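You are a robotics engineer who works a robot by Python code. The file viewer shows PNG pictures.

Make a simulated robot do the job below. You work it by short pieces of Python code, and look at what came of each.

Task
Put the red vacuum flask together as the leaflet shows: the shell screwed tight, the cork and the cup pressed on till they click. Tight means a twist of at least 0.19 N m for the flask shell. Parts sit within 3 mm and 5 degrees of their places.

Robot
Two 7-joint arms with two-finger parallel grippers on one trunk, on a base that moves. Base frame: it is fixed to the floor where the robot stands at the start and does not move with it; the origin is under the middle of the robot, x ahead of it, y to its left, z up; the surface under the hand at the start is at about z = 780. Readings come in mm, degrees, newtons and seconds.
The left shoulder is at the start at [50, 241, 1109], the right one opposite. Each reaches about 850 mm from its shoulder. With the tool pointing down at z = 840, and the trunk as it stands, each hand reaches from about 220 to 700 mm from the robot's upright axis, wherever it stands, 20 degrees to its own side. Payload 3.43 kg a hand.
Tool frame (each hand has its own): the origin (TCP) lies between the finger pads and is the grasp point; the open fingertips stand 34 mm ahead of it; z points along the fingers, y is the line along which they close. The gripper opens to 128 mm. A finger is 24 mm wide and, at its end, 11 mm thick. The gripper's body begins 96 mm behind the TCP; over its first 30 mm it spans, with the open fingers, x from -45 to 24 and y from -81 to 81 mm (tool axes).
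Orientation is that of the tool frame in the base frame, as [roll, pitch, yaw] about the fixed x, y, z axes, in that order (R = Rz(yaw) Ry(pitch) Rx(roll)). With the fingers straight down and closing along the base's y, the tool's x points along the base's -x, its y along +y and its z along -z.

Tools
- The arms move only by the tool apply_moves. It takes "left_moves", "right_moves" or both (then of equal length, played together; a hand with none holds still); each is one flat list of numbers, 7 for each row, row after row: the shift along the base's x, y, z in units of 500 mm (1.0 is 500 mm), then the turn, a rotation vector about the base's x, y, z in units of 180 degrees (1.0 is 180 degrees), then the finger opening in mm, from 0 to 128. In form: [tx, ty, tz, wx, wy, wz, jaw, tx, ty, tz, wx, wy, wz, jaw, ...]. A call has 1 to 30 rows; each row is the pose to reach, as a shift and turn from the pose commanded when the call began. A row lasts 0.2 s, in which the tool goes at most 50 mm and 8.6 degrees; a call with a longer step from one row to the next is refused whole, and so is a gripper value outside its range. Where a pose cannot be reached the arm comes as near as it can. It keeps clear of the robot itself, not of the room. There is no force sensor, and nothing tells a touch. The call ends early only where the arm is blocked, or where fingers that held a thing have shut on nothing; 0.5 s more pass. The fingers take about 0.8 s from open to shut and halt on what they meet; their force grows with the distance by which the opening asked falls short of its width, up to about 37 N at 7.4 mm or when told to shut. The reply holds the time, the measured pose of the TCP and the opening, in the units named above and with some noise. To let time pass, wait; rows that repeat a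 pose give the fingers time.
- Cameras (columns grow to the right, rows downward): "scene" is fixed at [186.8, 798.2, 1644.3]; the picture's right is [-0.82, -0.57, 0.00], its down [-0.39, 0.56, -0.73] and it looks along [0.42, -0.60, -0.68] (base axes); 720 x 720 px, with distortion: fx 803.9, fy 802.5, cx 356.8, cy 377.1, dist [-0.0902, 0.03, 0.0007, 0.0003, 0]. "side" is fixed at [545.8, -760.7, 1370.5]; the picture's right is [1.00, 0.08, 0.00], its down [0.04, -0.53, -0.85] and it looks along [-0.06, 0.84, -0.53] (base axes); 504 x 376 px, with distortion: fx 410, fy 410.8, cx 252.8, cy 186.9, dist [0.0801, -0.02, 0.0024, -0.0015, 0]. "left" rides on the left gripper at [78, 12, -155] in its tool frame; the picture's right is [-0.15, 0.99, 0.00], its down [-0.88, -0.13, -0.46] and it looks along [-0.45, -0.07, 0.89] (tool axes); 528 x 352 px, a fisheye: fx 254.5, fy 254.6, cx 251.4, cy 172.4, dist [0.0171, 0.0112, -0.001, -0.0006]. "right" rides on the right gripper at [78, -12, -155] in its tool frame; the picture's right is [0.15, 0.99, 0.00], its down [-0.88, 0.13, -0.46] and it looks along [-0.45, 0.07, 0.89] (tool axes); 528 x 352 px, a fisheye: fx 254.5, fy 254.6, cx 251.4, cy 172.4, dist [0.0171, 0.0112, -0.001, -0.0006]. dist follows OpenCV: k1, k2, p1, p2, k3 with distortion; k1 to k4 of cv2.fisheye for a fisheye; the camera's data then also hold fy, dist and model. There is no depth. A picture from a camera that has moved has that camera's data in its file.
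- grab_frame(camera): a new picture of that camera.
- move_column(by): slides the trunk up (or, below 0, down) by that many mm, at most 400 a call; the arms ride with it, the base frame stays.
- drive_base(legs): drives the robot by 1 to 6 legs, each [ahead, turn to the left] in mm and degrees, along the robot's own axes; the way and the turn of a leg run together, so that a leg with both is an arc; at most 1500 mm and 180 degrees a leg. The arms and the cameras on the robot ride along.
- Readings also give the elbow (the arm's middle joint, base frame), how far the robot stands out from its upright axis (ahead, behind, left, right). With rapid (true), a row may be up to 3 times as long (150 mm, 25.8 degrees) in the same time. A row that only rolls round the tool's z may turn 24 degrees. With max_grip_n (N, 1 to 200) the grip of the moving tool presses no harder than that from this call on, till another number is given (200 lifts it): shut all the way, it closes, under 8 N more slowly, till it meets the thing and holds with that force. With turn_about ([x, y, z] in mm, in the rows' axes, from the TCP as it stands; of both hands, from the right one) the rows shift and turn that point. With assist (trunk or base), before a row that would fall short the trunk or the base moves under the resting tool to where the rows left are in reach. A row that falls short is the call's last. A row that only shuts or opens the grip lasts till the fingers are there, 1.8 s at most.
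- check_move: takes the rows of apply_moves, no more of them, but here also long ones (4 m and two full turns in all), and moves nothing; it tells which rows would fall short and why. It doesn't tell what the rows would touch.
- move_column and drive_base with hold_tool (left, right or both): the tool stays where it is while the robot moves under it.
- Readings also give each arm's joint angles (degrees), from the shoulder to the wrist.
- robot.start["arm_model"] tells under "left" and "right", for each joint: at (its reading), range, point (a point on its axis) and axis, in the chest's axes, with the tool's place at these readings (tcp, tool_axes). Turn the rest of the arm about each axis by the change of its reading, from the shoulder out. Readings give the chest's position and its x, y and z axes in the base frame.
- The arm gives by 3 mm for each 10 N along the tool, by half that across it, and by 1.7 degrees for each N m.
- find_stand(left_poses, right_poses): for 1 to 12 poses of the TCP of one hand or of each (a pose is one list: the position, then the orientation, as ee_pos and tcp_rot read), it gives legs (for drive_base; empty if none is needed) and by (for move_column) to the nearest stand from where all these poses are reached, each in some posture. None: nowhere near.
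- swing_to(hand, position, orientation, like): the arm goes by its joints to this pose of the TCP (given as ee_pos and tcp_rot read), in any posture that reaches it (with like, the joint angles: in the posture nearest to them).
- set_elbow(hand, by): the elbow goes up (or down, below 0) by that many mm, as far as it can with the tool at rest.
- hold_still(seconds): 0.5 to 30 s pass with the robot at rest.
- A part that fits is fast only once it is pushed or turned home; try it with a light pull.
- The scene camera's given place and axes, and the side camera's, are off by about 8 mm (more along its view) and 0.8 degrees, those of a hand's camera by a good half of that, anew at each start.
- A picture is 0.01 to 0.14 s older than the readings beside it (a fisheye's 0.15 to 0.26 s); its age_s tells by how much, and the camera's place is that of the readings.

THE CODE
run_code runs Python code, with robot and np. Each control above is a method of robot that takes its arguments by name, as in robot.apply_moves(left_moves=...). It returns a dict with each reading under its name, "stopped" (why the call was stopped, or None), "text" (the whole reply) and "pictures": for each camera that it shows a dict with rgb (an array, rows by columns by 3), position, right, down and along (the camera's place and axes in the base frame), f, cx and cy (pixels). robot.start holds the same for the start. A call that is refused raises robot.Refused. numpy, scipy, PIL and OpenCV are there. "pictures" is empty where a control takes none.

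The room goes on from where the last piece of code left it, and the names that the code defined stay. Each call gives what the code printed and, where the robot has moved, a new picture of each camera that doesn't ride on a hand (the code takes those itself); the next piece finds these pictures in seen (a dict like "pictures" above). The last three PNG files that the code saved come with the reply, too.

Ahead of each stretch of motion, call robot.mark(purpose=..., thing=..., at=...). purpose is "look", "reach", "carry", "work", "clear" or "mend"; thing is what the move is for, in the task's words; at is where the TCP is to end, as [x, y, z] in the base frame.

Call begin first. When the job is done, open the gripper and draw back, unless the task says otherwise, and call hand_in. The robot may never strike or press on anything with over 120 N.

Request:
begin()

```text
The code runs in /workdir/runs/start0.
time_s: 0.0
left_ee_pos: [343.6, 145.0, 1166.1]
left_tcp_rot: [180.0, -0.1, -180.0]
left_finger_gap: 128.0
left_joint angles: [128.3, 35.2, -81.3, 99.3, 128.6, -112.6, 74.6]
left_elbow: [257.4, 403.3, 1275.7]
right_ee_pos: [271.9, -138.4, 1041.5]
right_tcp_rot: [-180.0, 0.0, -180.0]
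right_finger_gap: 127.8
right_joint angles: [94.5, 34.5, -55.3, 129.4, -61.4, 115.2, -77.4]
right_elbow: [311.6, -403.1, 1141.2]
trunk travel left (down, up): [-280.0, 121.0]
robot x, y, heading: [-0.5, -7.1, 0.3]
stands out: [388.0, 280.0, 467.0, 473.0]
chest position: [-0.3, -0.3, 1109.1]
chest axes: [[1.0, 0.0, 0.0], [0.0, 1.0, 0.0], [0.0, 0.0, 1.0]]
at 0 s; pictures: scene, side
```

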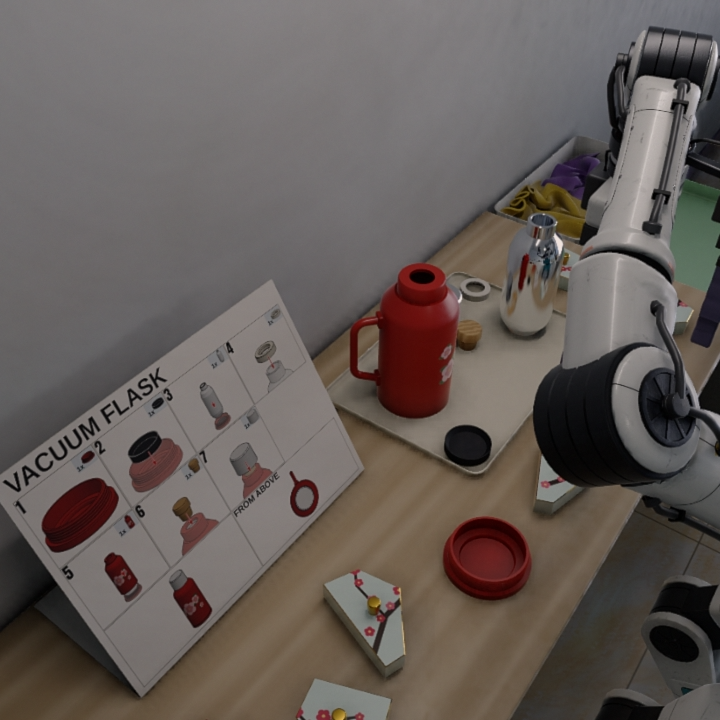

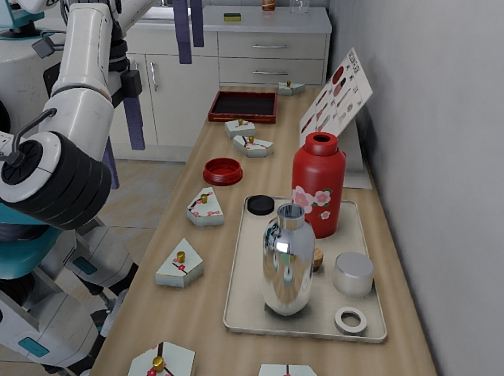

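```python
from PIL import Image
import cv2, json
print({k:(v if k not in('pictures',) else None) for k,v in robot.start.items()})
def save(a,name,box=None,s=1):
    im=Image.fromarray(a)
    if box: im=im.crop(box)
    if s!=1: im=im.resize((int(im.width*s),int(im.height*s)),Image.LANCZOS)
    im.save(name)
P0=robot.start['pictures']
print({k:{a:b for a,b in v.items() if a!='rgb'} for k,v in P0.items()})
r=robot.grab_frame(camera='left'); print(r.keys()); L0=r['pictures']['left']
R0=robot.grab_frame(camera='right')['pictures']['right']
print({a:b for a,b in L0.items() if a!='rgb'})
save(P0['scene']['rgb'],'leaf.png',(0,270,380,710),3)
save(L0['rgb'],'l0.png',s=2);save(R0['rgb'],'r0.png',s=2)
```

```text
{'stopped': None, 'text': 'time_s: 0.0\nleft_ee_pos: [343.6, 145.0, 1166.1]\nleft_tcp_rot: [180.0, -0.1, -180.0]\nleft_finger_gap: 128.0\nleft_joint angles: [128.3, 35.2, -81.3, 99.3, 128.6, -112.6, 74.6]\nleft_elbow: [257.4, 403.3, 1275.7]\nright_ee_pos: [271.9, -138.4, 1041.5]\nright_tcp_rot: [-180.0, 0.0, -180.0]\nright_finger_gap: 127.8\nright_joint angles: [94.5, 34.5, -55.3, 129.4, -61.4, 115.2, -77.4]\nright_elbow: [311.6, -403.1, 1141.2]\ntrunk travel left (down, up): [-280.0, 121.0]\nrobot x, y, heading: [-0.5, -7.1, 0.3]\nstands out: [388.0, 280.0, 467.0, 473.0]\nchest position: [-0.3, -0.3, 1109.1]\nchest axes: [[1.0, 0.0, 0.0], [0.0, 1.0, 0.0], [0.0, 0.0, 1.0]]', 'time_s': 0.0, 'left_ee_pos': [343.6, 145.0, 1166.1], 'left_tcp_rot': [180.0, -0.1, -180.0], 'left_finger_gap': 128.0, 'left_joint angles': [128.3, 35.2, -81.3, 99.3, 128.6, -112.6, 74.6], 'left_elbow': [257.4, 403.3, 1275.7], 'right_ee_pos': [271.9, -138.4, 1041.5], 'right_tcp_rot': [-180.0, 0.0, -180.0], 'right_finger_gap': 127.8, 'right_joint angles': [94.5, 34.5, -55.3, 129.4, -61.4, 115.2, -77.4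], 'right_elbow': [311.6, -403.1, 1141.2], 'trunk travel left (down, up)': [-280.0, 121.0], 'robot x, y, heading': [-0.5, -7.1, 0.3], 'stands out': [388.0, 280.0, 467.0, 473.0], 'chest position': [-0.3, -0.3, 1109.1], 'chest axes': [[1.0, 0.0, 0.0], [0.0, 1.0, 0.0], [0.0, 0.0, 1.0]], 'pictures': None, 'arm_model': {'left': {'at': [128.28, 35.16, -81.29, 99.27, 128.58, -112.55, 74.63], 'range': [[-66.0, 170.0], [-23.0, 147.0], [-147.0, 147.0], [2.0, 144.0], [-164.0, 164.0], [-115.0, 115.0], [-172.0, 172.0]], 'point': [[50.0, 176.8, 0.0], [50.0, 241.2, 0.0], [109.7, 294.7, 47.1], [256.0, 403.5, 166.5], [293.3, 326.8, 214.8], [343.3, 145.1, 293.1], [343.3, 145.1, 238.1]], 'axis': [[0.0, -1.0, 0.0], [-0.6196, 0.0, 0.785], [-0.6418, -0.5758, -0.5065], [0.6809, -0.1238, -0.7219], [-0.2449, 0.8904, -0.3838], [-0.9642, -0.2652, 0.0], [0.0, 0.0002, 1.0]], 'slides': [False, False, False, False, False, False, False], 'tcp': [343.3, 145.1, 57.1], 'tool_axes': [[-1.0, -0.0001, 0.0], [-0.0001, 1.0, -0.0002], [0.0, -0.0002, -1.0]]}, 'right': {'at': [94.5, 34.49, -55.32, 129.44, -61.39, 115.16, -77.36], 'range': [[-66.0, 170.0], [-23.0, 147.0], [-147.0, 147.0], [2.0, 144.0], [-164.0, 164.0], [-115.0, 115.0], [-172.0, 172.0]], 'point': [[50.0, -176.7, 0.0], [50.0, -241.1, 0.0], [126.4, -293.8, 6.0], [313.1, -403.1, 32.1], [312.1, -318.5, 81.6], [271.8, -138.3, 168.3], [271.8, -138.3, 113.3]], 'axis': [[0.0, -1.0, 0.0], [0.0784, 0.0, -0.9969], [0.8217, -0.5662, 0.0646], [-0.3857, -0.469, 0.7946], [-0.198, 0.8832, 0.4252], [-0.9758, -0.2187, 0.0], [0.0, 0.0, -1.0]], 'slides': [False, False, False, False, False, False, False], 'tcp': [271.8, -138.3, -67.7], 'tool_axes': [[-1.0, 0.0001, 0.0], [0.0001, 1.0, 0.0], [0.0, 0.0, -1.0]]}}}
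{'scene': {'position': array([ 186.8,  798.2, 1644.3]), 'right': array([-0.8195, -0.573 ,  0.    ]), 'down': array([-0.3916,  0.56  , -0.7301]), 'along': array([ 0.4184, -0.5984, -0.6833]), 'f': 803.9, 'cx': 356.8, 'cy': 377.1, 'fy': 802.5, 'dist': array([-0.0902,  0.03  ,  0.0007,  0.0003,  0.    ]), 'model': 'radial', 'age_s': 0.025}, 'right': {'position': array([ 194.1, -150.2, 1195.3]), 'right': array([-0.1461,  0.9892, -0.0014]), 'down': array([0.8798, 0.1305, 0.4569]), 'along': array([ 0.4522,  0.0655, -0.8895]), 'f': 254.5, 'cx': 251.4, 'cy': 172.4, 'fy': 254.6, 'dist': array([ 0.0171,  0.0112, -0.001 , -0.0006]), 'model': 'fisheye', 'age_s': 0.179}, 'left': {'position': array([ 265.8,  156.6, 1319.7]), 'right': array([ 1.448e-01,  9.894e-01, -7.000e-04]), 'down': array([ 0.8804, -0.1285,  0.4565]), 'along': array([ 0.4516, -0.0668, -0.8898]), 'f': 254.5, 'cx': 251.4, 'cy': 172.4, 'fy': 254.6, 'dist': array([ 0.0171,  0.0112, -0.001 , -0.0006]), 'model': 'fisheye', 'age_s': 0.217}, 'side': {'position': array([ 545.8, -760.7, 1370.5]), 'right': array([0.9972, 0.0751, 0.    ]), 'down': array([ 0.0399, -0.5296, -0.8473]), 'along': array([-0.0636,  0.8449, -0.5311]), 'f': 410.0, 'cx': 252.8, 'cy': 186.9, 'fy': 410.8, 'dist': array([ 0.0801, -0.02  ,  0.0024, -0.0015,  0.    ]), 'model': 'radial', 'age_s': 0.037}}
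dict_keys(['stopped', 'text', 'taken', 'pictures'])
{'position': array([ 265.8,  156.6, 1319.7]), 'right': array([ 1.448e-01,  9.894e-01, -7.000e-04]), 'down': array([ 0.8804, -0.1285,  0.4565]), 'along': array([ 0.4516, -0.0668, -0.8898]), 'f': 254.5, 'cx': 251.4, 'cy': 172.4, 'fy': 254.6, 'dist': array([ 0.0171,  0.0112, -0.001 , -0.0006]), 'model': 'fisheye', 'age_s': 0.217}
at 0 s; pictures: leaf.png, l0.png, r0.png
```

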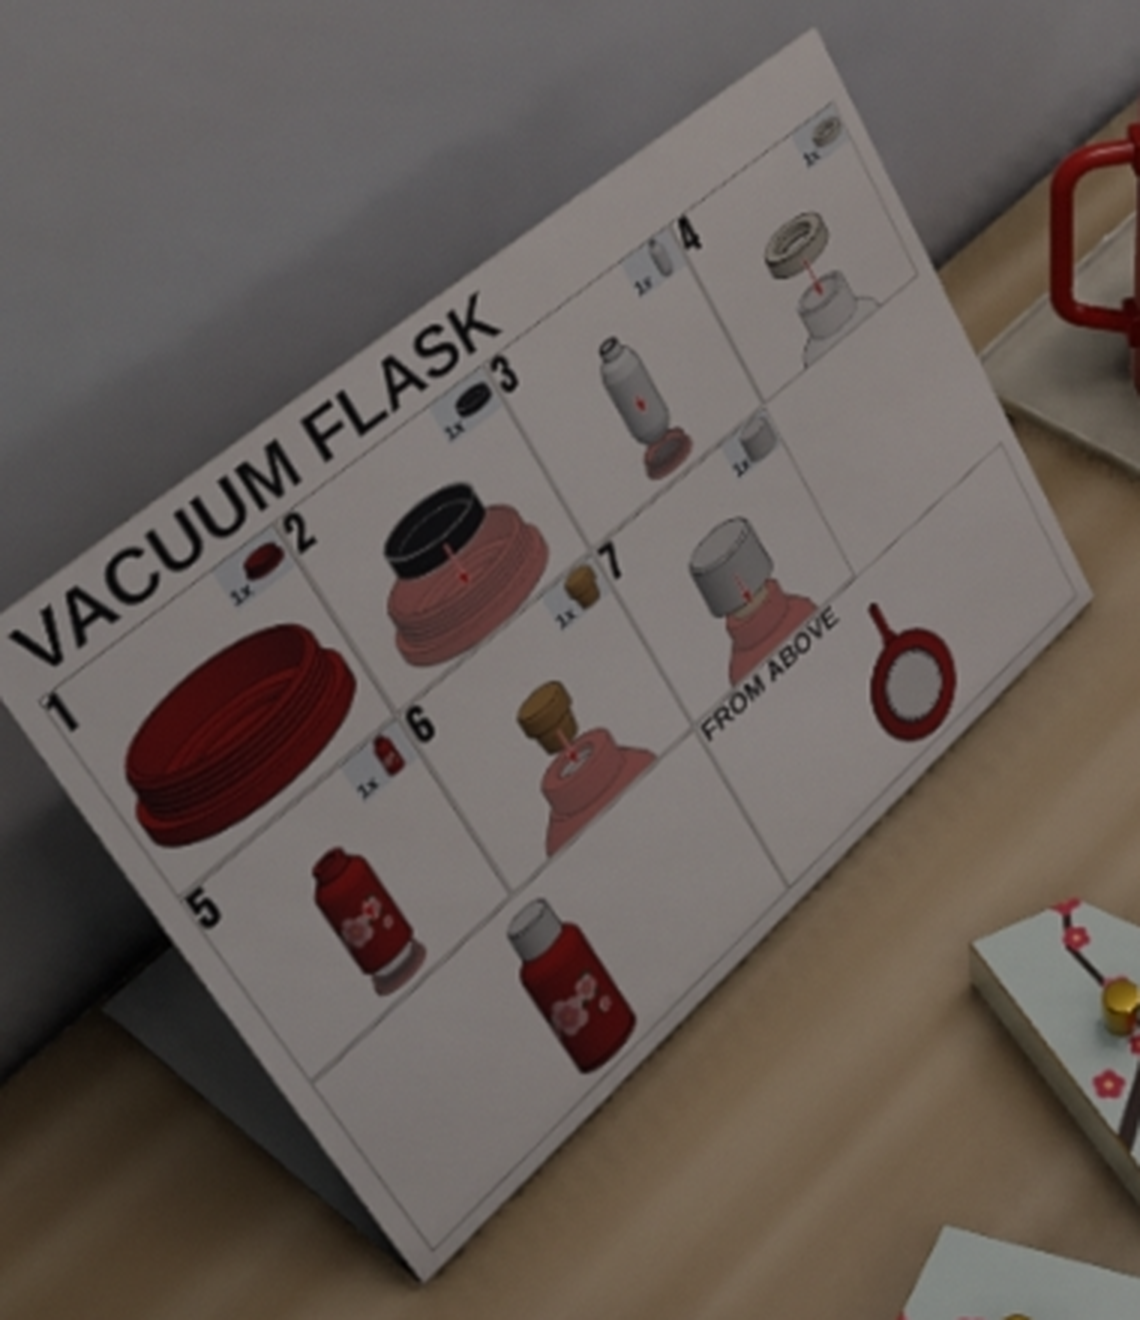

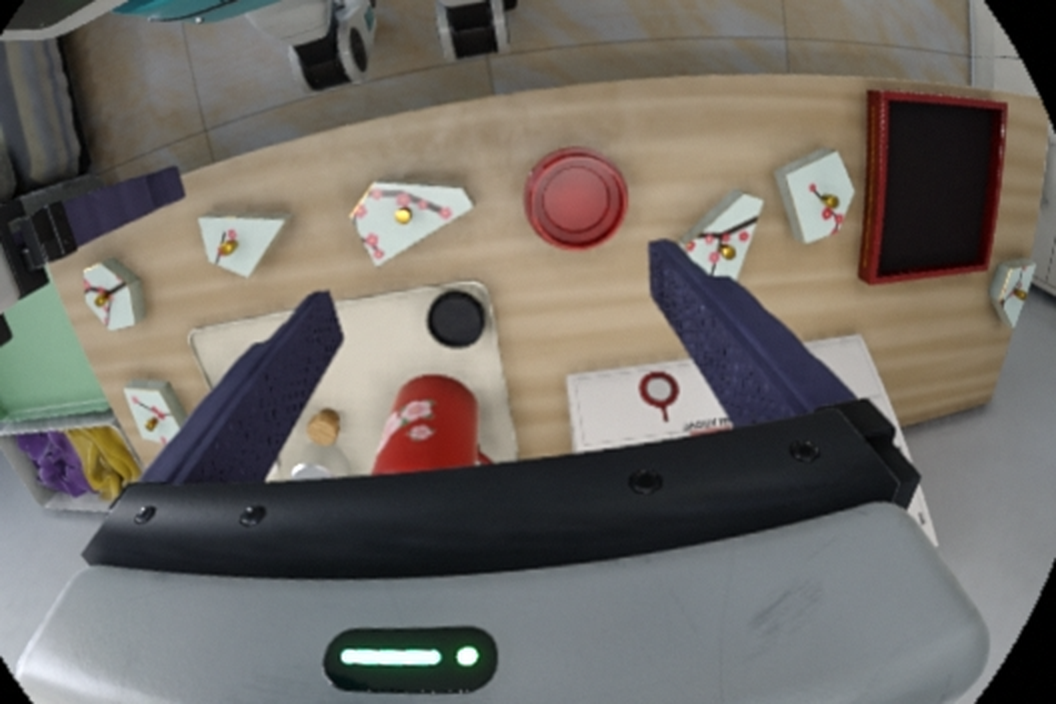

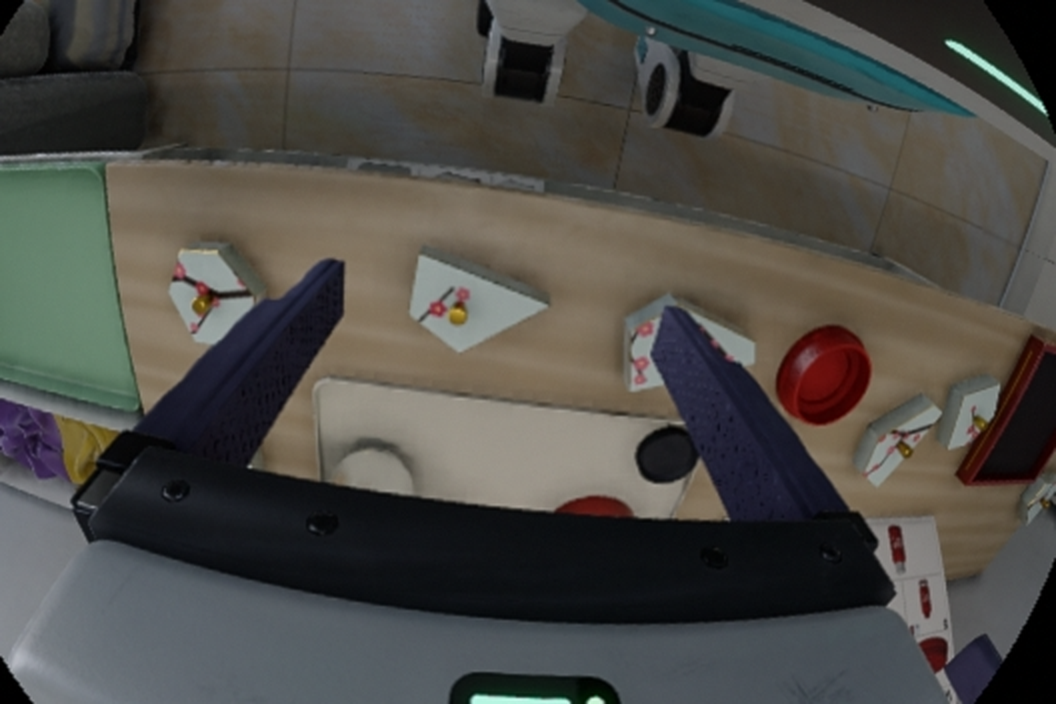

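```python
def avg(cam,n=6):
    ps=[robot.grab_frame(camera=cam)['pictures'][cam] for i in range(n)]
    p=dict(ps[-1]); p['rgb']=np.clip(np.mean([q['rgb'].astype(float) for q in ps],0)+.5,0,255).astype(np.uint8)
    for k in('position','right','down','along'): p[k]=np.mean([q[k] for q in ps],0)
    return p
S0=avg('scene');D0=avg('side');L0=avg('left');R0=avg('right')
src=np.float32([[-8,478],[272,279.5],[364.5,470],[140.5,698]])
H=cv2.getPerspectiveTransform(src,np.float32([[0,0],[1400,0],[1400,1000],[0,1000]]))
w=cv2.warpPerspective(S0['rgb'],H,(1400,1000),flags=cv2.INTER_CUBIC)
save(np.clip(w*1.6,0,255).astype(np.uint8),'leaf.png')
def br(a,g=1.4): return np.clip(255*(a/255.)**(1/g),0,255).astype(np.uint8)
save(br(S0['rgb']),'a.png',(320,190,620,620),3)
save(br(D0['rgb']),'b.png',(180,120,400,350),5)
print(robot.grab_frame(camera='side')['text'])
```

```text
taken
at 0 s; pictures: leaf.png, a.png, b.png
```

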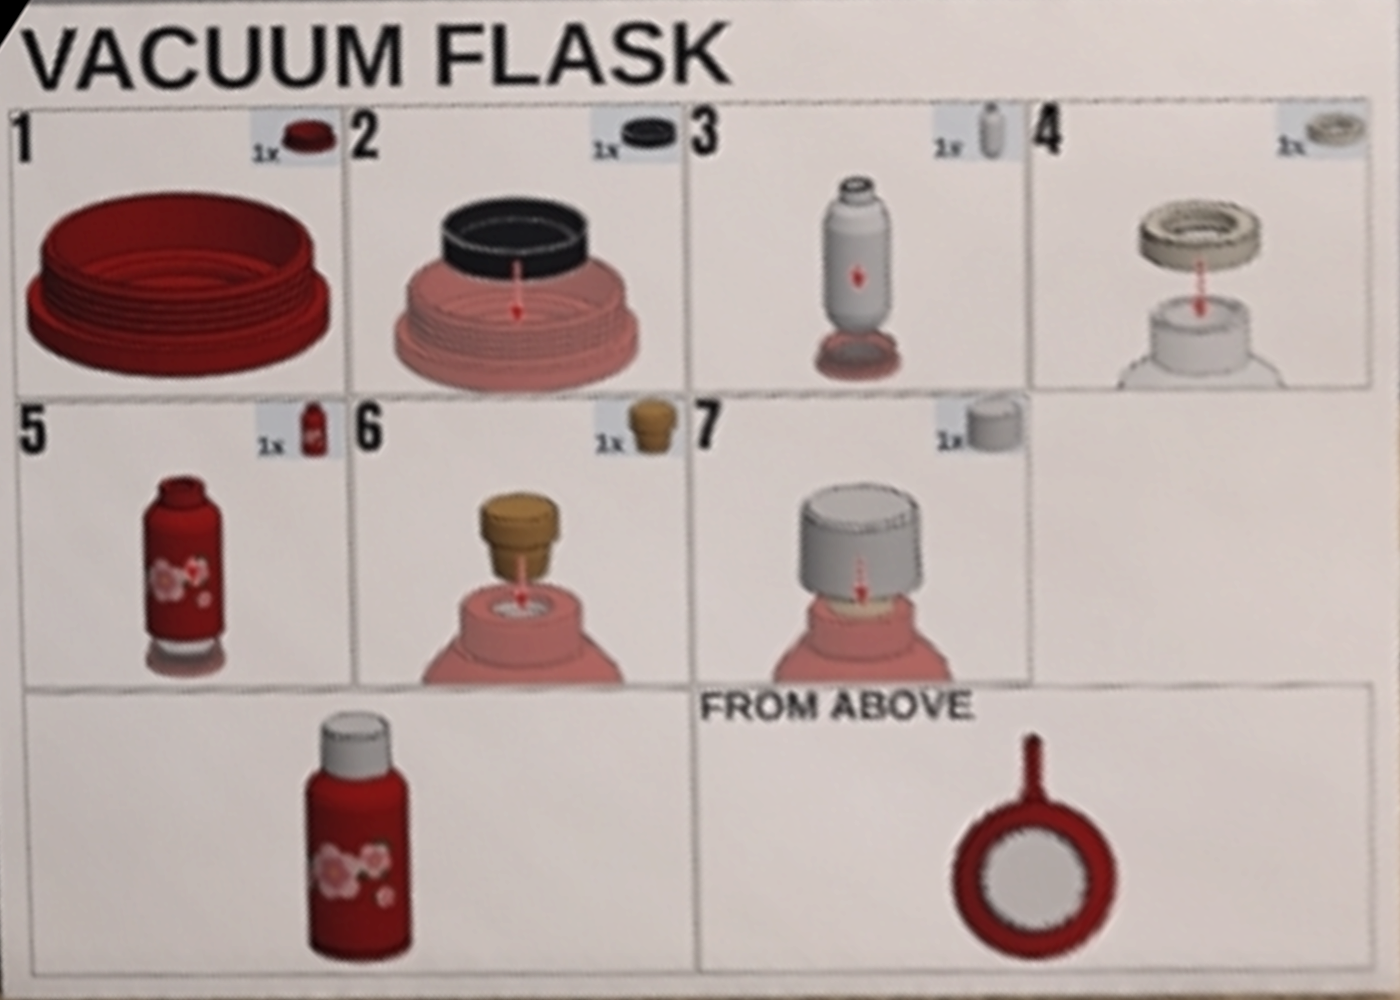

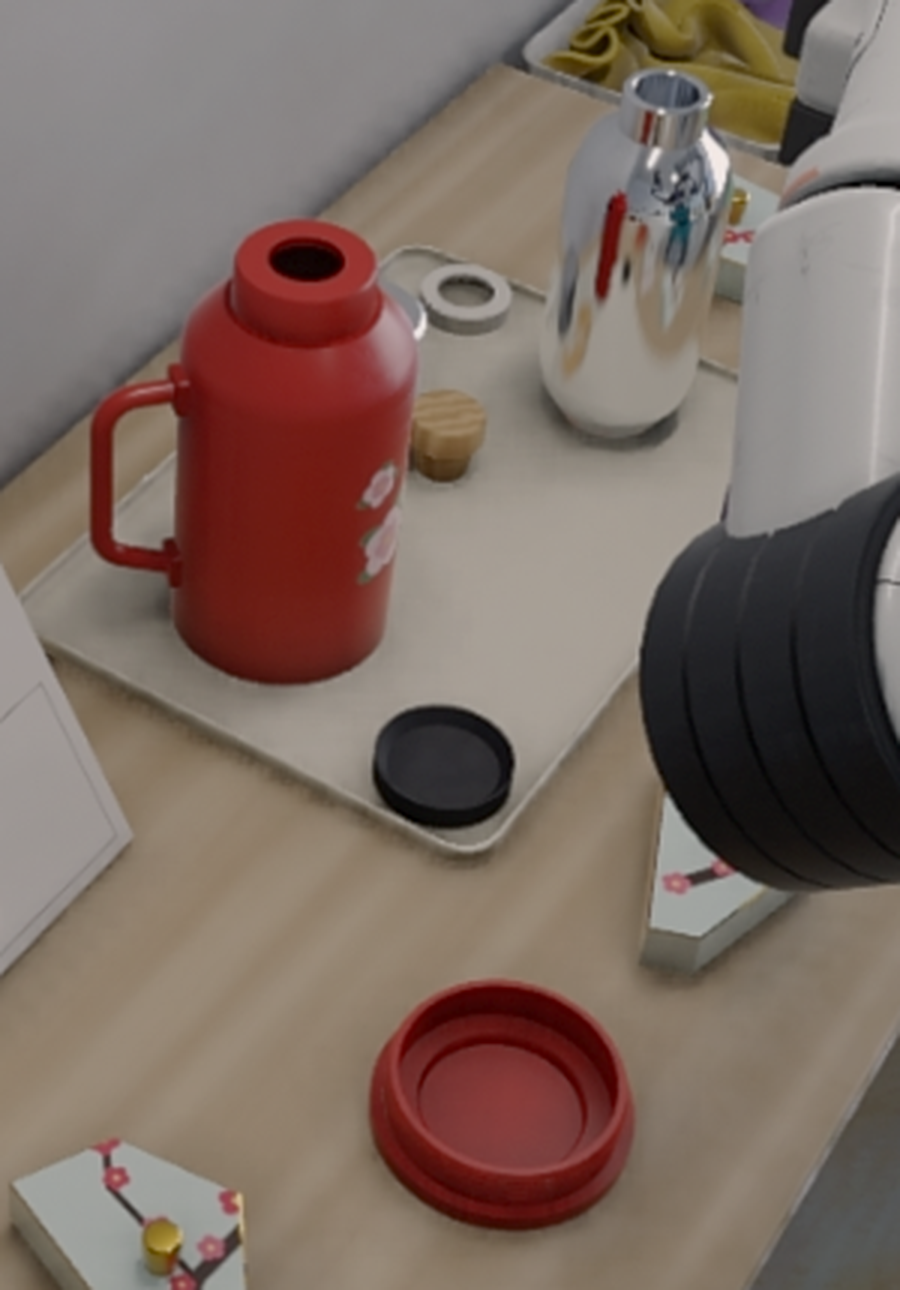

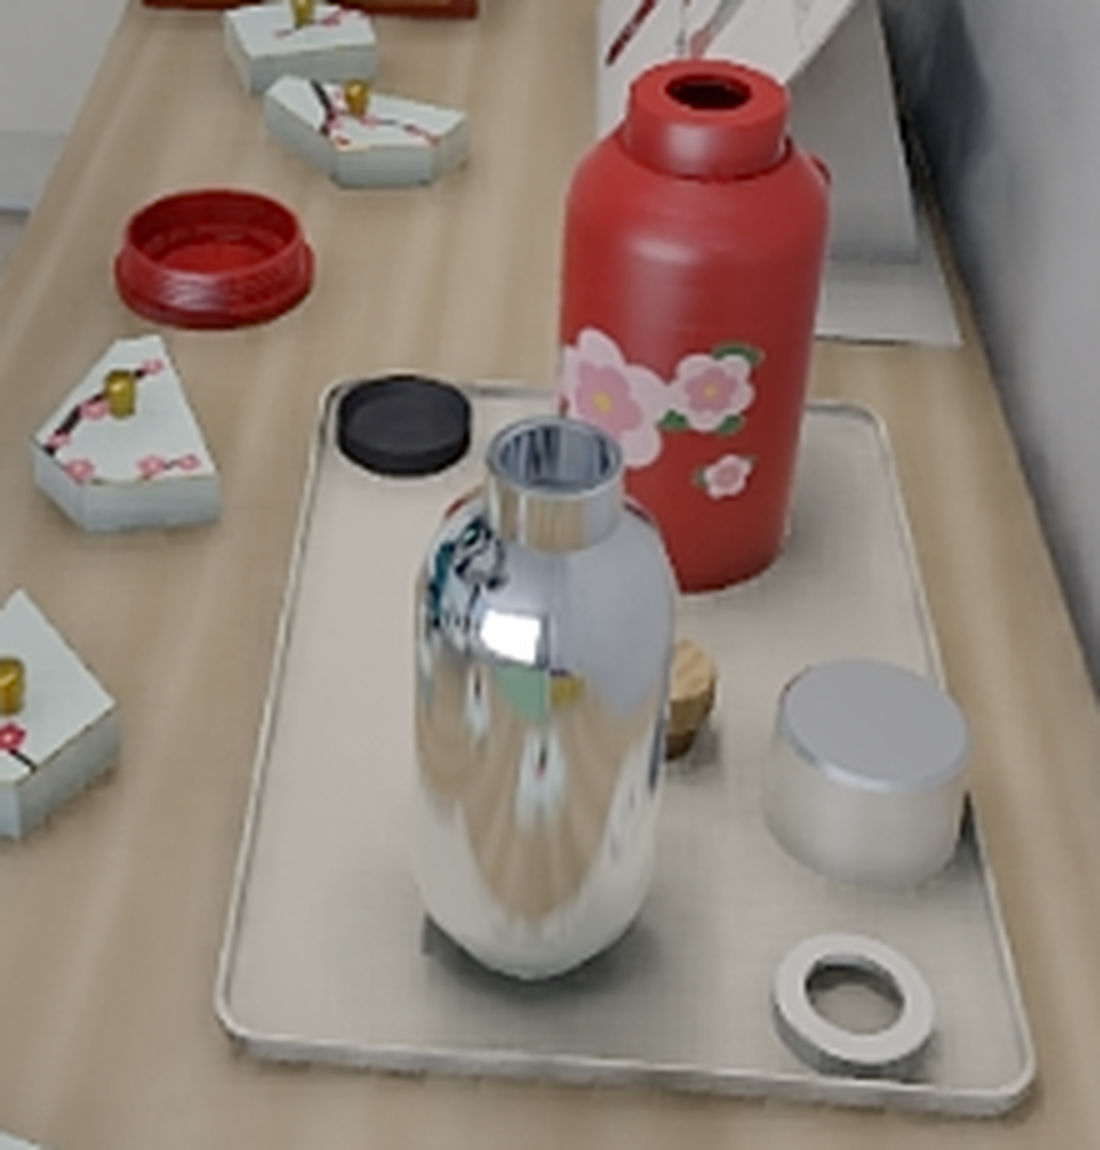

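```python
from scipy.spatial.transform import Rotation as Rot
from scipy.optimize import least_squares
from PIL import ImageDraw
def camR(p):
    M=np.array([p['right'],p['down'],p['along']],float)
    u,s,vt=np.linalg.svd(M); return u@vt
def proj(p,X):
    X=np.atleast_2d(np.asarray(X,float)); c=(X-p['position'])@camR(p).T
    d=p['dist']
    if p['model']=='fisheye':
        r=np.hypot(c[:,0],c[:,1])+1e-12; th=np.arctan2(r,c[:,2])
        td=th*(1+d[0]*th**2+d[1]*th**4+d[2]*th**6+d[3]*th**8)
        x=c[:,0]/r*td;y=c[:,1]/r*td
    else:
        a=c[:,0]/c[:,2];b=c[:,1]/c[:,2];r2=a*a+b*b
        k=1+d[0]*r2+d[1]*r2**2+d[4]*r2**3
        x=a*k+2*d[2]*a*b+d[3]*(r2+2*a*a); y=b*k+d[2]*(r2+2*b*b)+2*d[3]*a*b
    return np.stack([p['f']*x+p['cx'],p['fy']*y+p['cy']],1)
def ray(p,uv):
    K=np.array([[p['f'],0,p['cx']],[0,p['fy'],p['cy']],[0,0,1]])
    pts=np.asarray(uv,float).reshape(-1,1,2)
    if p['model']=='fisheye': n=cv2.fisheye.undistortPoints(pts,K,np.array(p['dist'],float))
    else: n=cv2.undistortPoints(pts,K,np.array(p['dist'],float))
    n=n.reshape(-1,2); v=np.c_[n,np.ones(len(n))]@camR(p)
    v/=np.linalg.norm(v,axis=1)[:,None]
    return v if np.ndim(uv)>1 else v[0]
def onz(p,uv,z):
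    v=ray(p,uv); t=(z-p['position'][2])/v[...,2]
    return p['position']+v*np.asarray(t)[...,None]
def tri(obs):
    A=np.zeros((3,3));b=np.zeros(3)
    for p,uv in obs:
        v=ray(p,uv);M=np.eye(3)-np.outer(v,v);A+=M;b+=M@p['position']
    X=np.linalg.solve(A,b)
    return X.round(1),[ (proj(p,X)[0]-uv).round(1) for p,uv in obs]
def crop(p,box,s,name=None,g=1.3,curves=(),pts=(),grid=10):
    im=Image.fromarray(br(p['rgb'],g)).crop(box); im=im.resize((im.width*s,im.height*s),Image.BICUBIC)
    d=ImageDraw.Draw(im)
    f=lambda uv:((uv[0]-box[0]+.5)*s,(uv[1]-box[1]+.5)*s)
    if grid:
        for u in range((box[0]+grid-1)//grid*grid,box[2],grid):
            x=f((u,0))[0]; d.line([x,0,x,6],fill=(255,255,0)); d.text((x+2,6),str(u),fill=(255,255,0))
        for v in range((box[1]+grid-1)//grid*grid,box[3],grid):
            y=f((0,v))[1]; d.line([0,y,6,y],fill=(255,255,0)); d.text((8,y-5),str(v),fill=(255,255,0))
    for c in curves:
        for uv in proj(p,c):
            x,y=f(uv); d.ellipse([x-.8,y-.8,x+.8,y+.8],fill=(0,255,0))
    for uv in pts:
        x,y=f(uv); d.line([x-5,y,x+5,y],fill=(0,255,255)); d.line([x,y-5,x,y+5],fill=(0,255,255))
    if name: im.save(name)
    return im
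def circ(x,y,z,r,n=60):
    t=np.linspace(0,2*np.pi,n,endpoint=False); return np.c_[x+r*np.cos(t),y+r*np.sin(t),np.full(n,z)]
sa=lambda x,y:(320+x/3-.5,190+y/3-.5)
sb=lambda x,y:(180+x/5-.5,120+y/5-.5)
h=lambda x,y:(x/2-.5,y/2-.5)
print('base rim',tri([(S0,sa(502,1078)),(D0,sb(214,234)),(L0,h(578,196)),(R0,h(828,376))]))
print('pad top',tri([(S0,sa(444,756)),(D0,sb(404,413)),(L0,h(456,319)),(R0,h(669,457))]))
print('shell top',tri([(S0,sa(306,260)),(D0,sb(709,92))]))
print('liner top',tri([(S0,sa(668,91)),(D0,sb(555,455))]))
print('ring top',tri([(S0,sa(466,290)),(D0,sb(854,997))]))
print('cork top',tri([(S0,sa(449,413)),(D0,sb(675,670)),(L0,h(323,428))]))
print('cup top',onz(D0,sb(873,724),835))
crop(L0,(80,50,300,250),5,'a.png');crop(L0,(250,30,528,230),5,'b.png');crop(R0,(70,100,500,270),3,'c.png',grid=20)
```

```text
base rim (array([381. , 222.7, 804. ]), [array([ 6.3, -0. ]), array([-2. ,  3.6]), array([3. , 5.5]), array([2.7, 1.4])])
pad top (array([498.1,  71.9, 797.5]), [array([ 2.3, -1.6]), array([-1.5,  2.1]), array([1.9, 3.2]), array([ 1.5, -0.7])])
shell top (array([ 626.1,   21.5, 1003.3]), [array([-1.9, -1.5]), array([-1.5,  0.7])])
liner top (array([ 561.7, -224.6,  990.5]), [array([-2.4, -1.3]), array([-2.5,  0.7])])
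ring top (array([ 675.2, -260.6,  793.4]), [array([-1.4, -0.9]), array([-1.7,  0.5])])
cork top (array([ 613.9, -127.6,  816.4]), [array([-0.9, -0.1]), array([-4.1,  1.9]), array([1. , 2.9])])
cup top [ 692.22553862 -166.88159674  835.        ]
at 0 s; pictures: a.png, b.png, c.png
```

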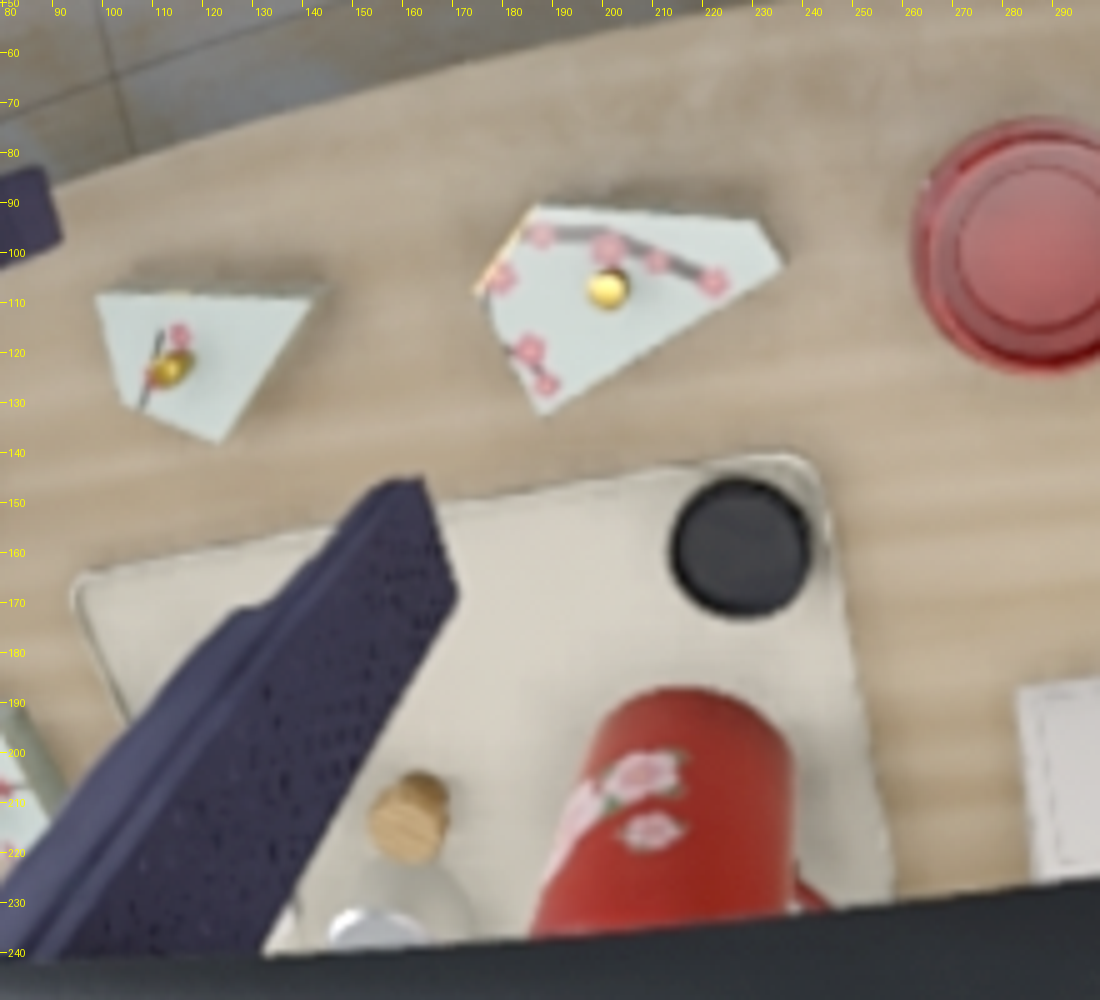

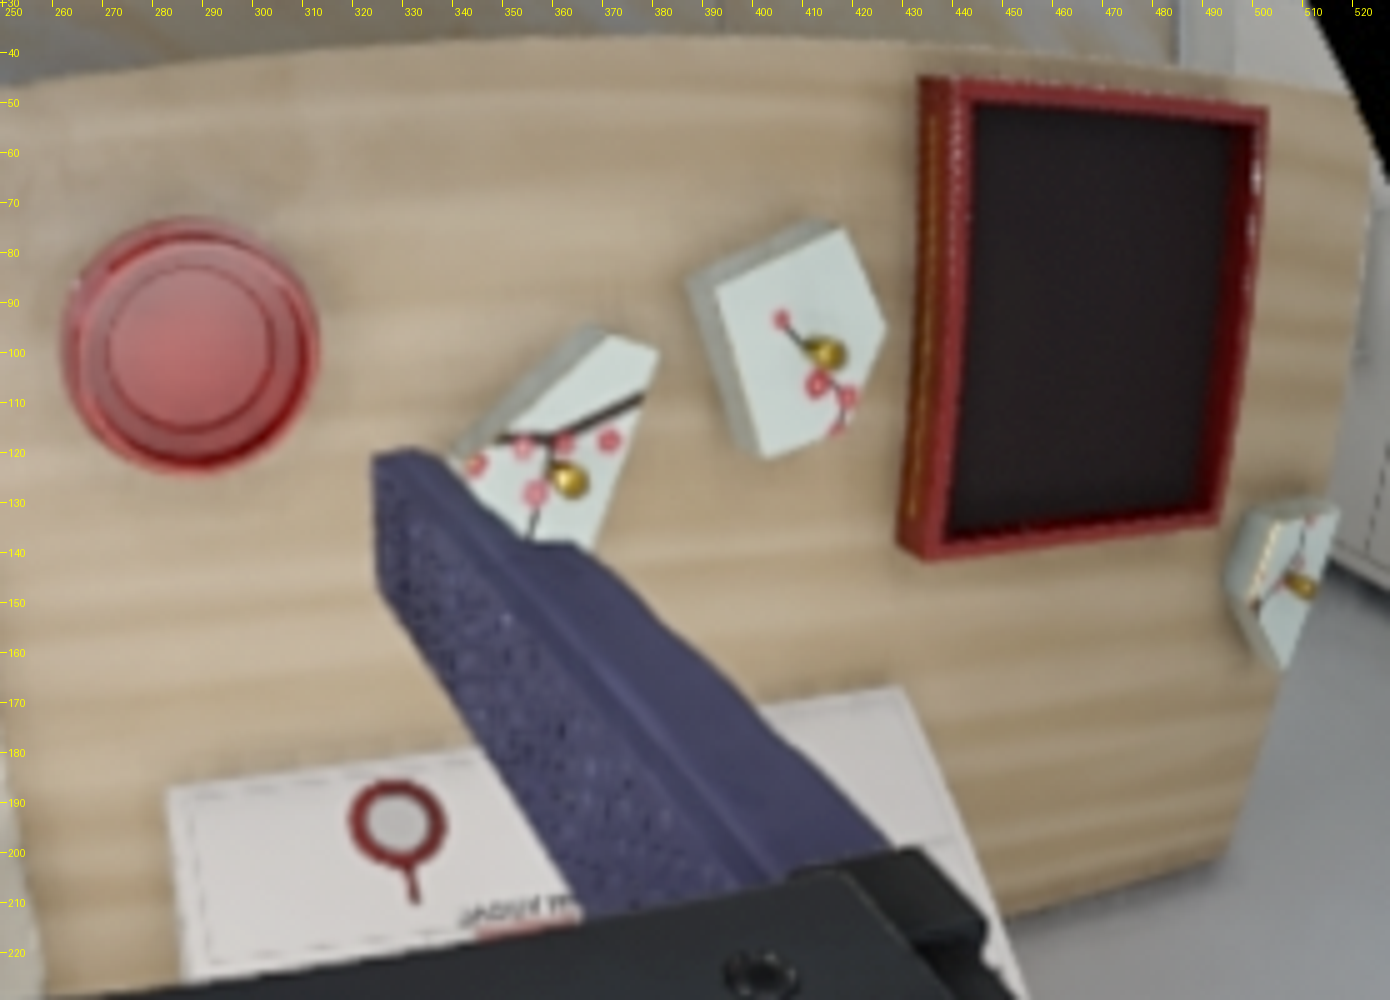

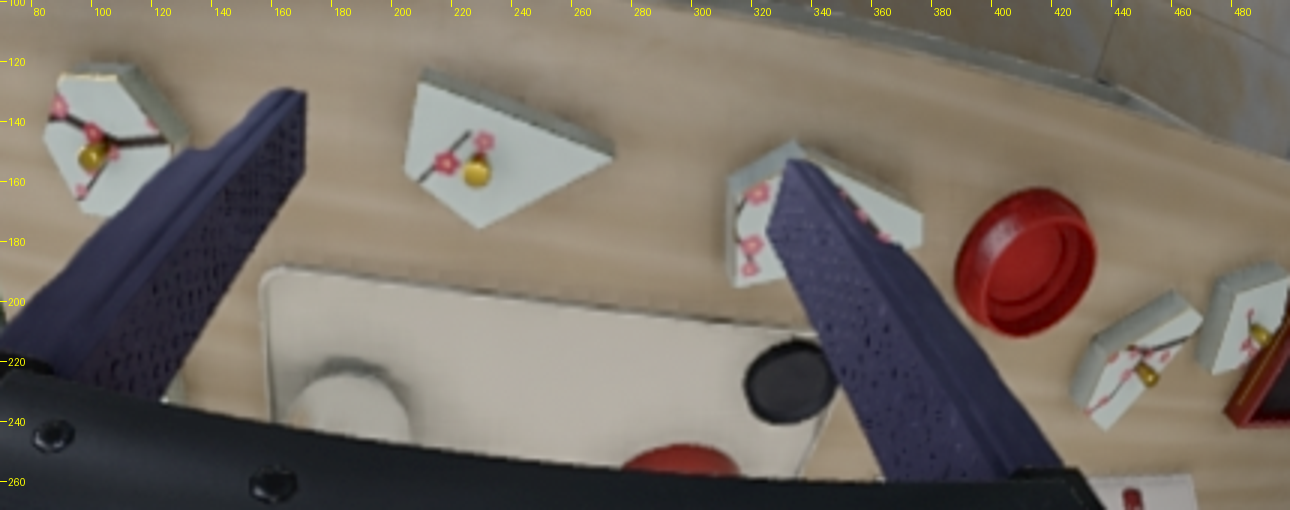

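```python
def RT(rpy): return Rot.from_euler('xyz',rpy,degrees=True).as_matrix()
st=robot.start
AM=st['arm_model']
for hd,p in(('left',L0),('right',R0)):
    Rt=np.array(AM[hd]['tool_axes']).T; t=np.array(st[hd+'_ee_pos'])
    print(hd,Rt.T@(p['position']-t),(camR(p)@Rt).round(4))
def fing(t,Rt,gap):
    cs=[]
    for s in(-1,1):
        c=np.r_[np.c_[np.linspace(-12,12,13),np.full(13,s*gap/2),np.full(13,34)],
          np.c_[np.full(12,12),np.full(12,s*gap/2),np.linspace(34,-21,12)],np.c_[np.full(12,-12),np.full(12,s*gap/2),np.linspace(34,-21,12)],
          np.c_[np.full(6,12),s*(gap/2+np.linspace(0,11,6)),np.full(6,34)]]
        cs.append(c@Rt.T+t)
    return cs
def hcat(ims,name):
    W=sum(i.width for i in ims);Hh=max(i.height for i in ims);o=Image.new('RGB',(W,Hh));x=0
    for i in ims:o.paste(i,(x,0));x+=i.width
    o.save(name)
fl=fing(np.array(st['left_ee_pos']),np.array(AM['left']['tool_axes']).T,128)
fr=fing(np.array(st['right_ee_pos']),np.array(AM['right']['tool_axes']).T,128)
hcat([crop(L0,(100,130,190,230),8,curves=fl,g=1.6),crop(L0,(310,105,400,205),8,curves=fl,g=1.6)],'a.png')
hcat([crop(R0,(100,115,190,215),8,curves=fr,g=1.8),crop(R0,(310,140,400,240),8,curves=fr,g=1.8)],'b.png')
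crop(D0,(90,0,390,376),4,'c.png',grid=20)
```

```text
left [  77.79884   11.57706 -153.60232] [[-1.449e-01  9.894e-01  5.000e-04]
 [-8.804e-01 -1.287e-01 -4.565e-01]
 [-4.516e-01 -6.660e-02  8.897e-01]]
right [  77.79882  -11.80778 -153.8    ] [[ 0.1462  0.9893  0.0014]
 [-0.8799  0.1306 -0.4569]
 [-0.4522  0.0656  0.8895]]
at 0 s; pictures: a.png, b.png, c.png
```

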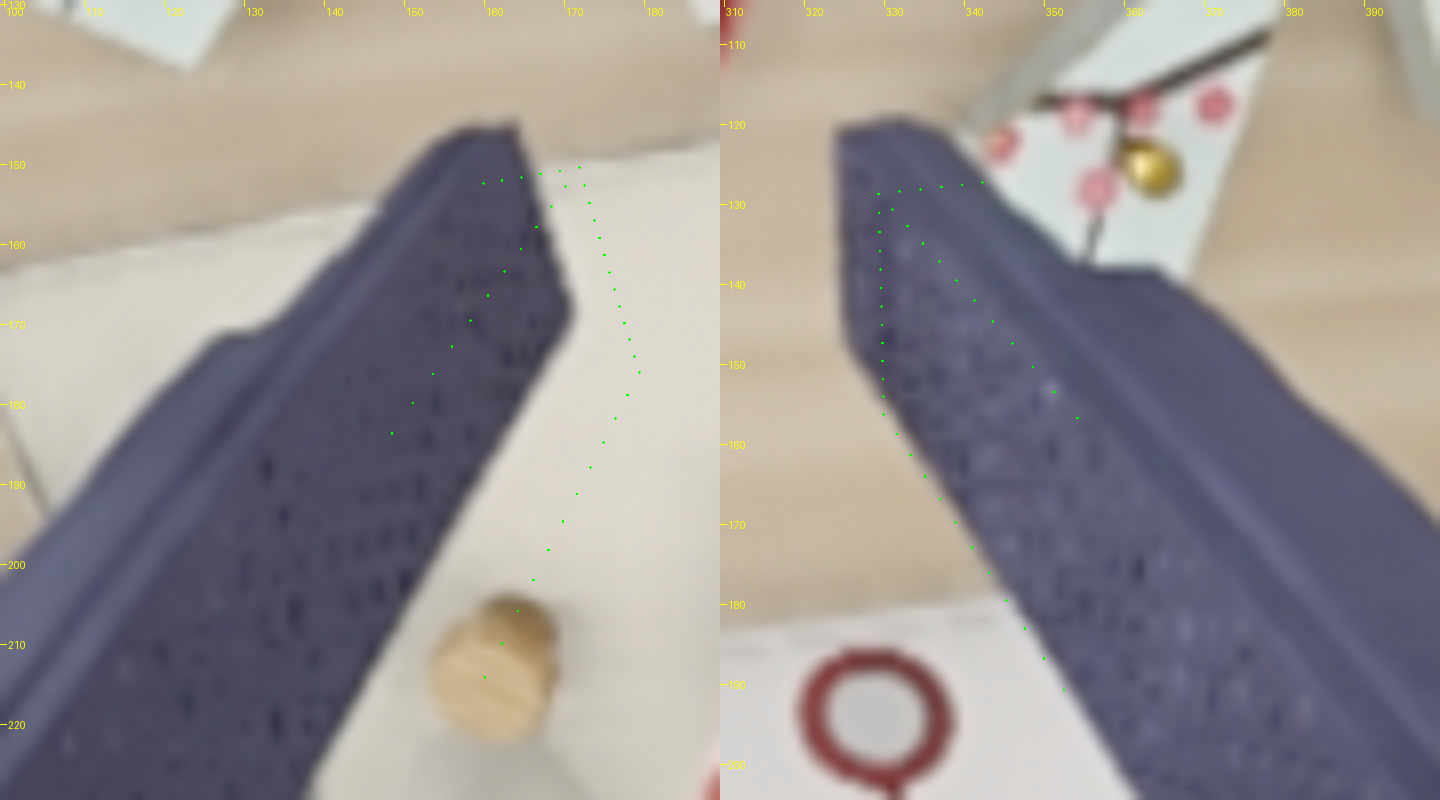

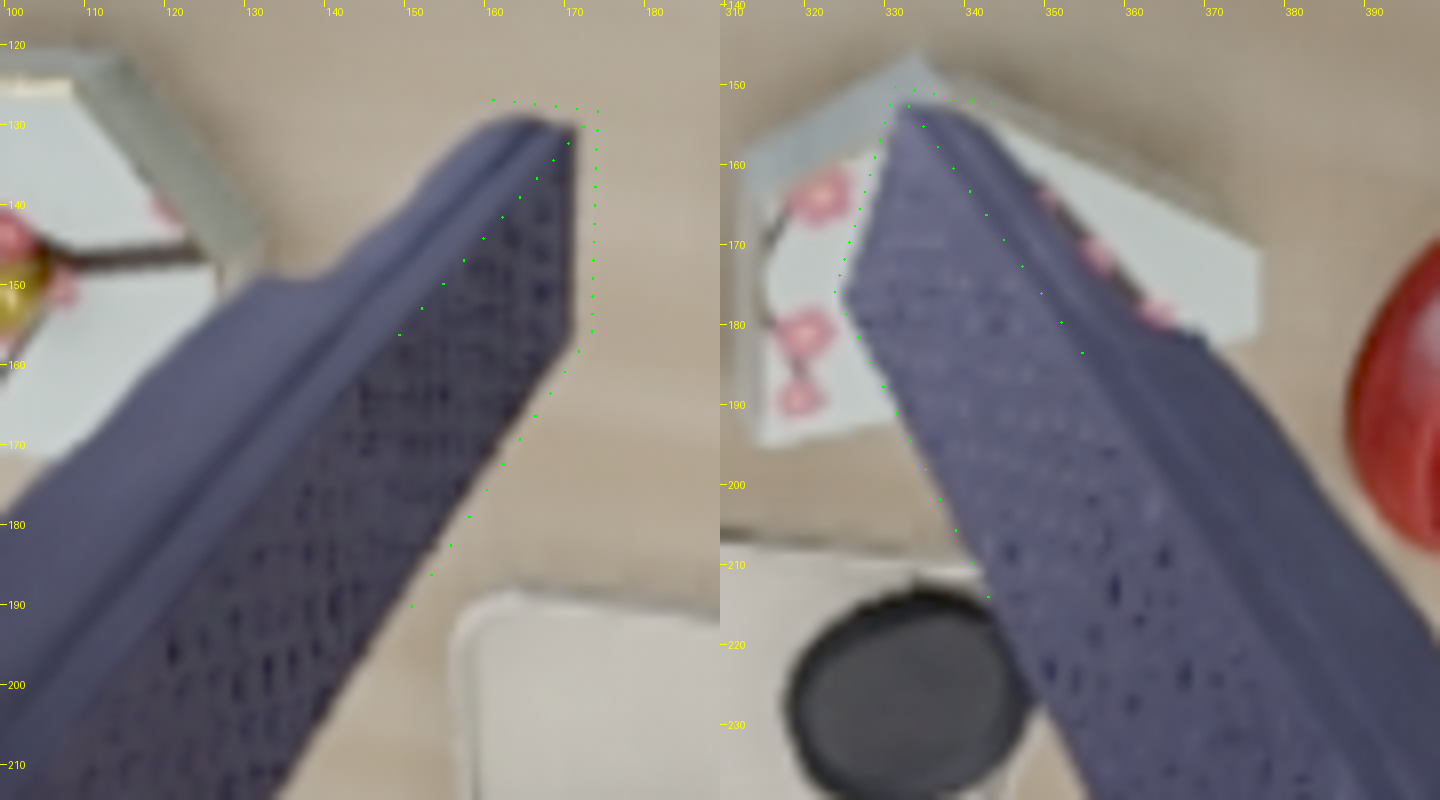

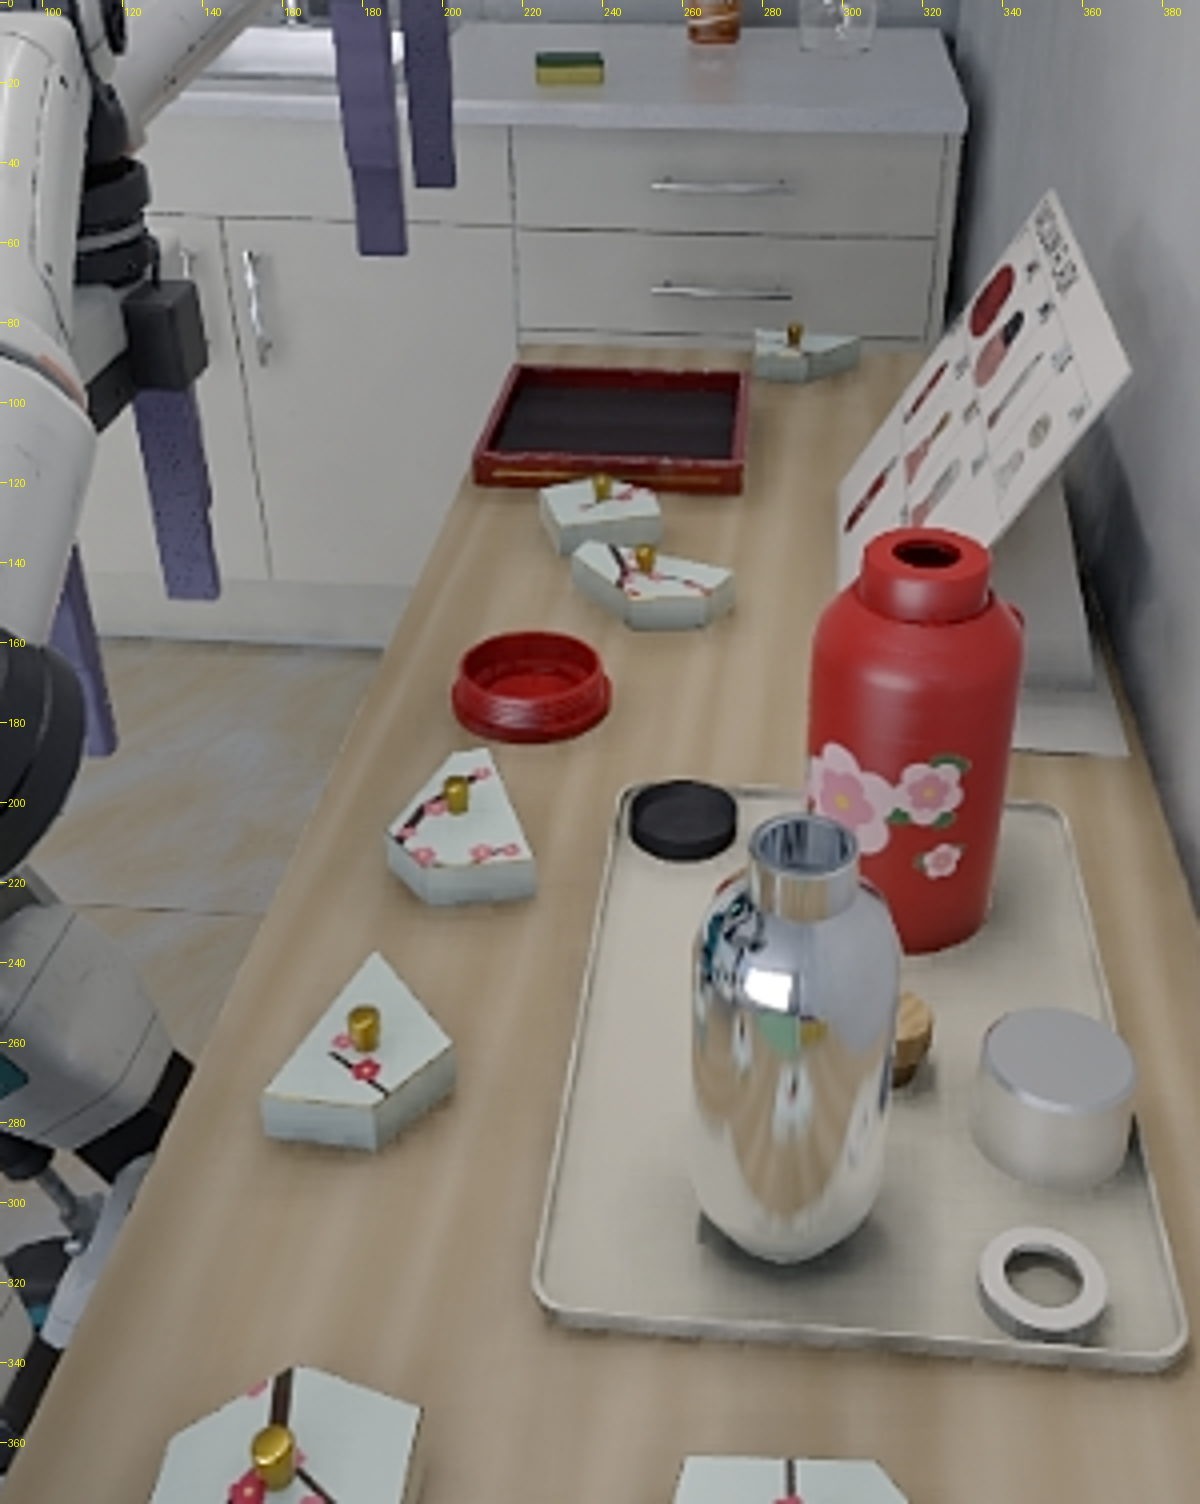

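```python
crop(S0,(290,490,550,720),5,'a.png')
crop(S0,(330,370,600,530),5,'b.png')
crop(S0,(340,195,600,375),5,'c.png')
```

```text
at 0 s; pictures: a.png, b.png, c.png
```

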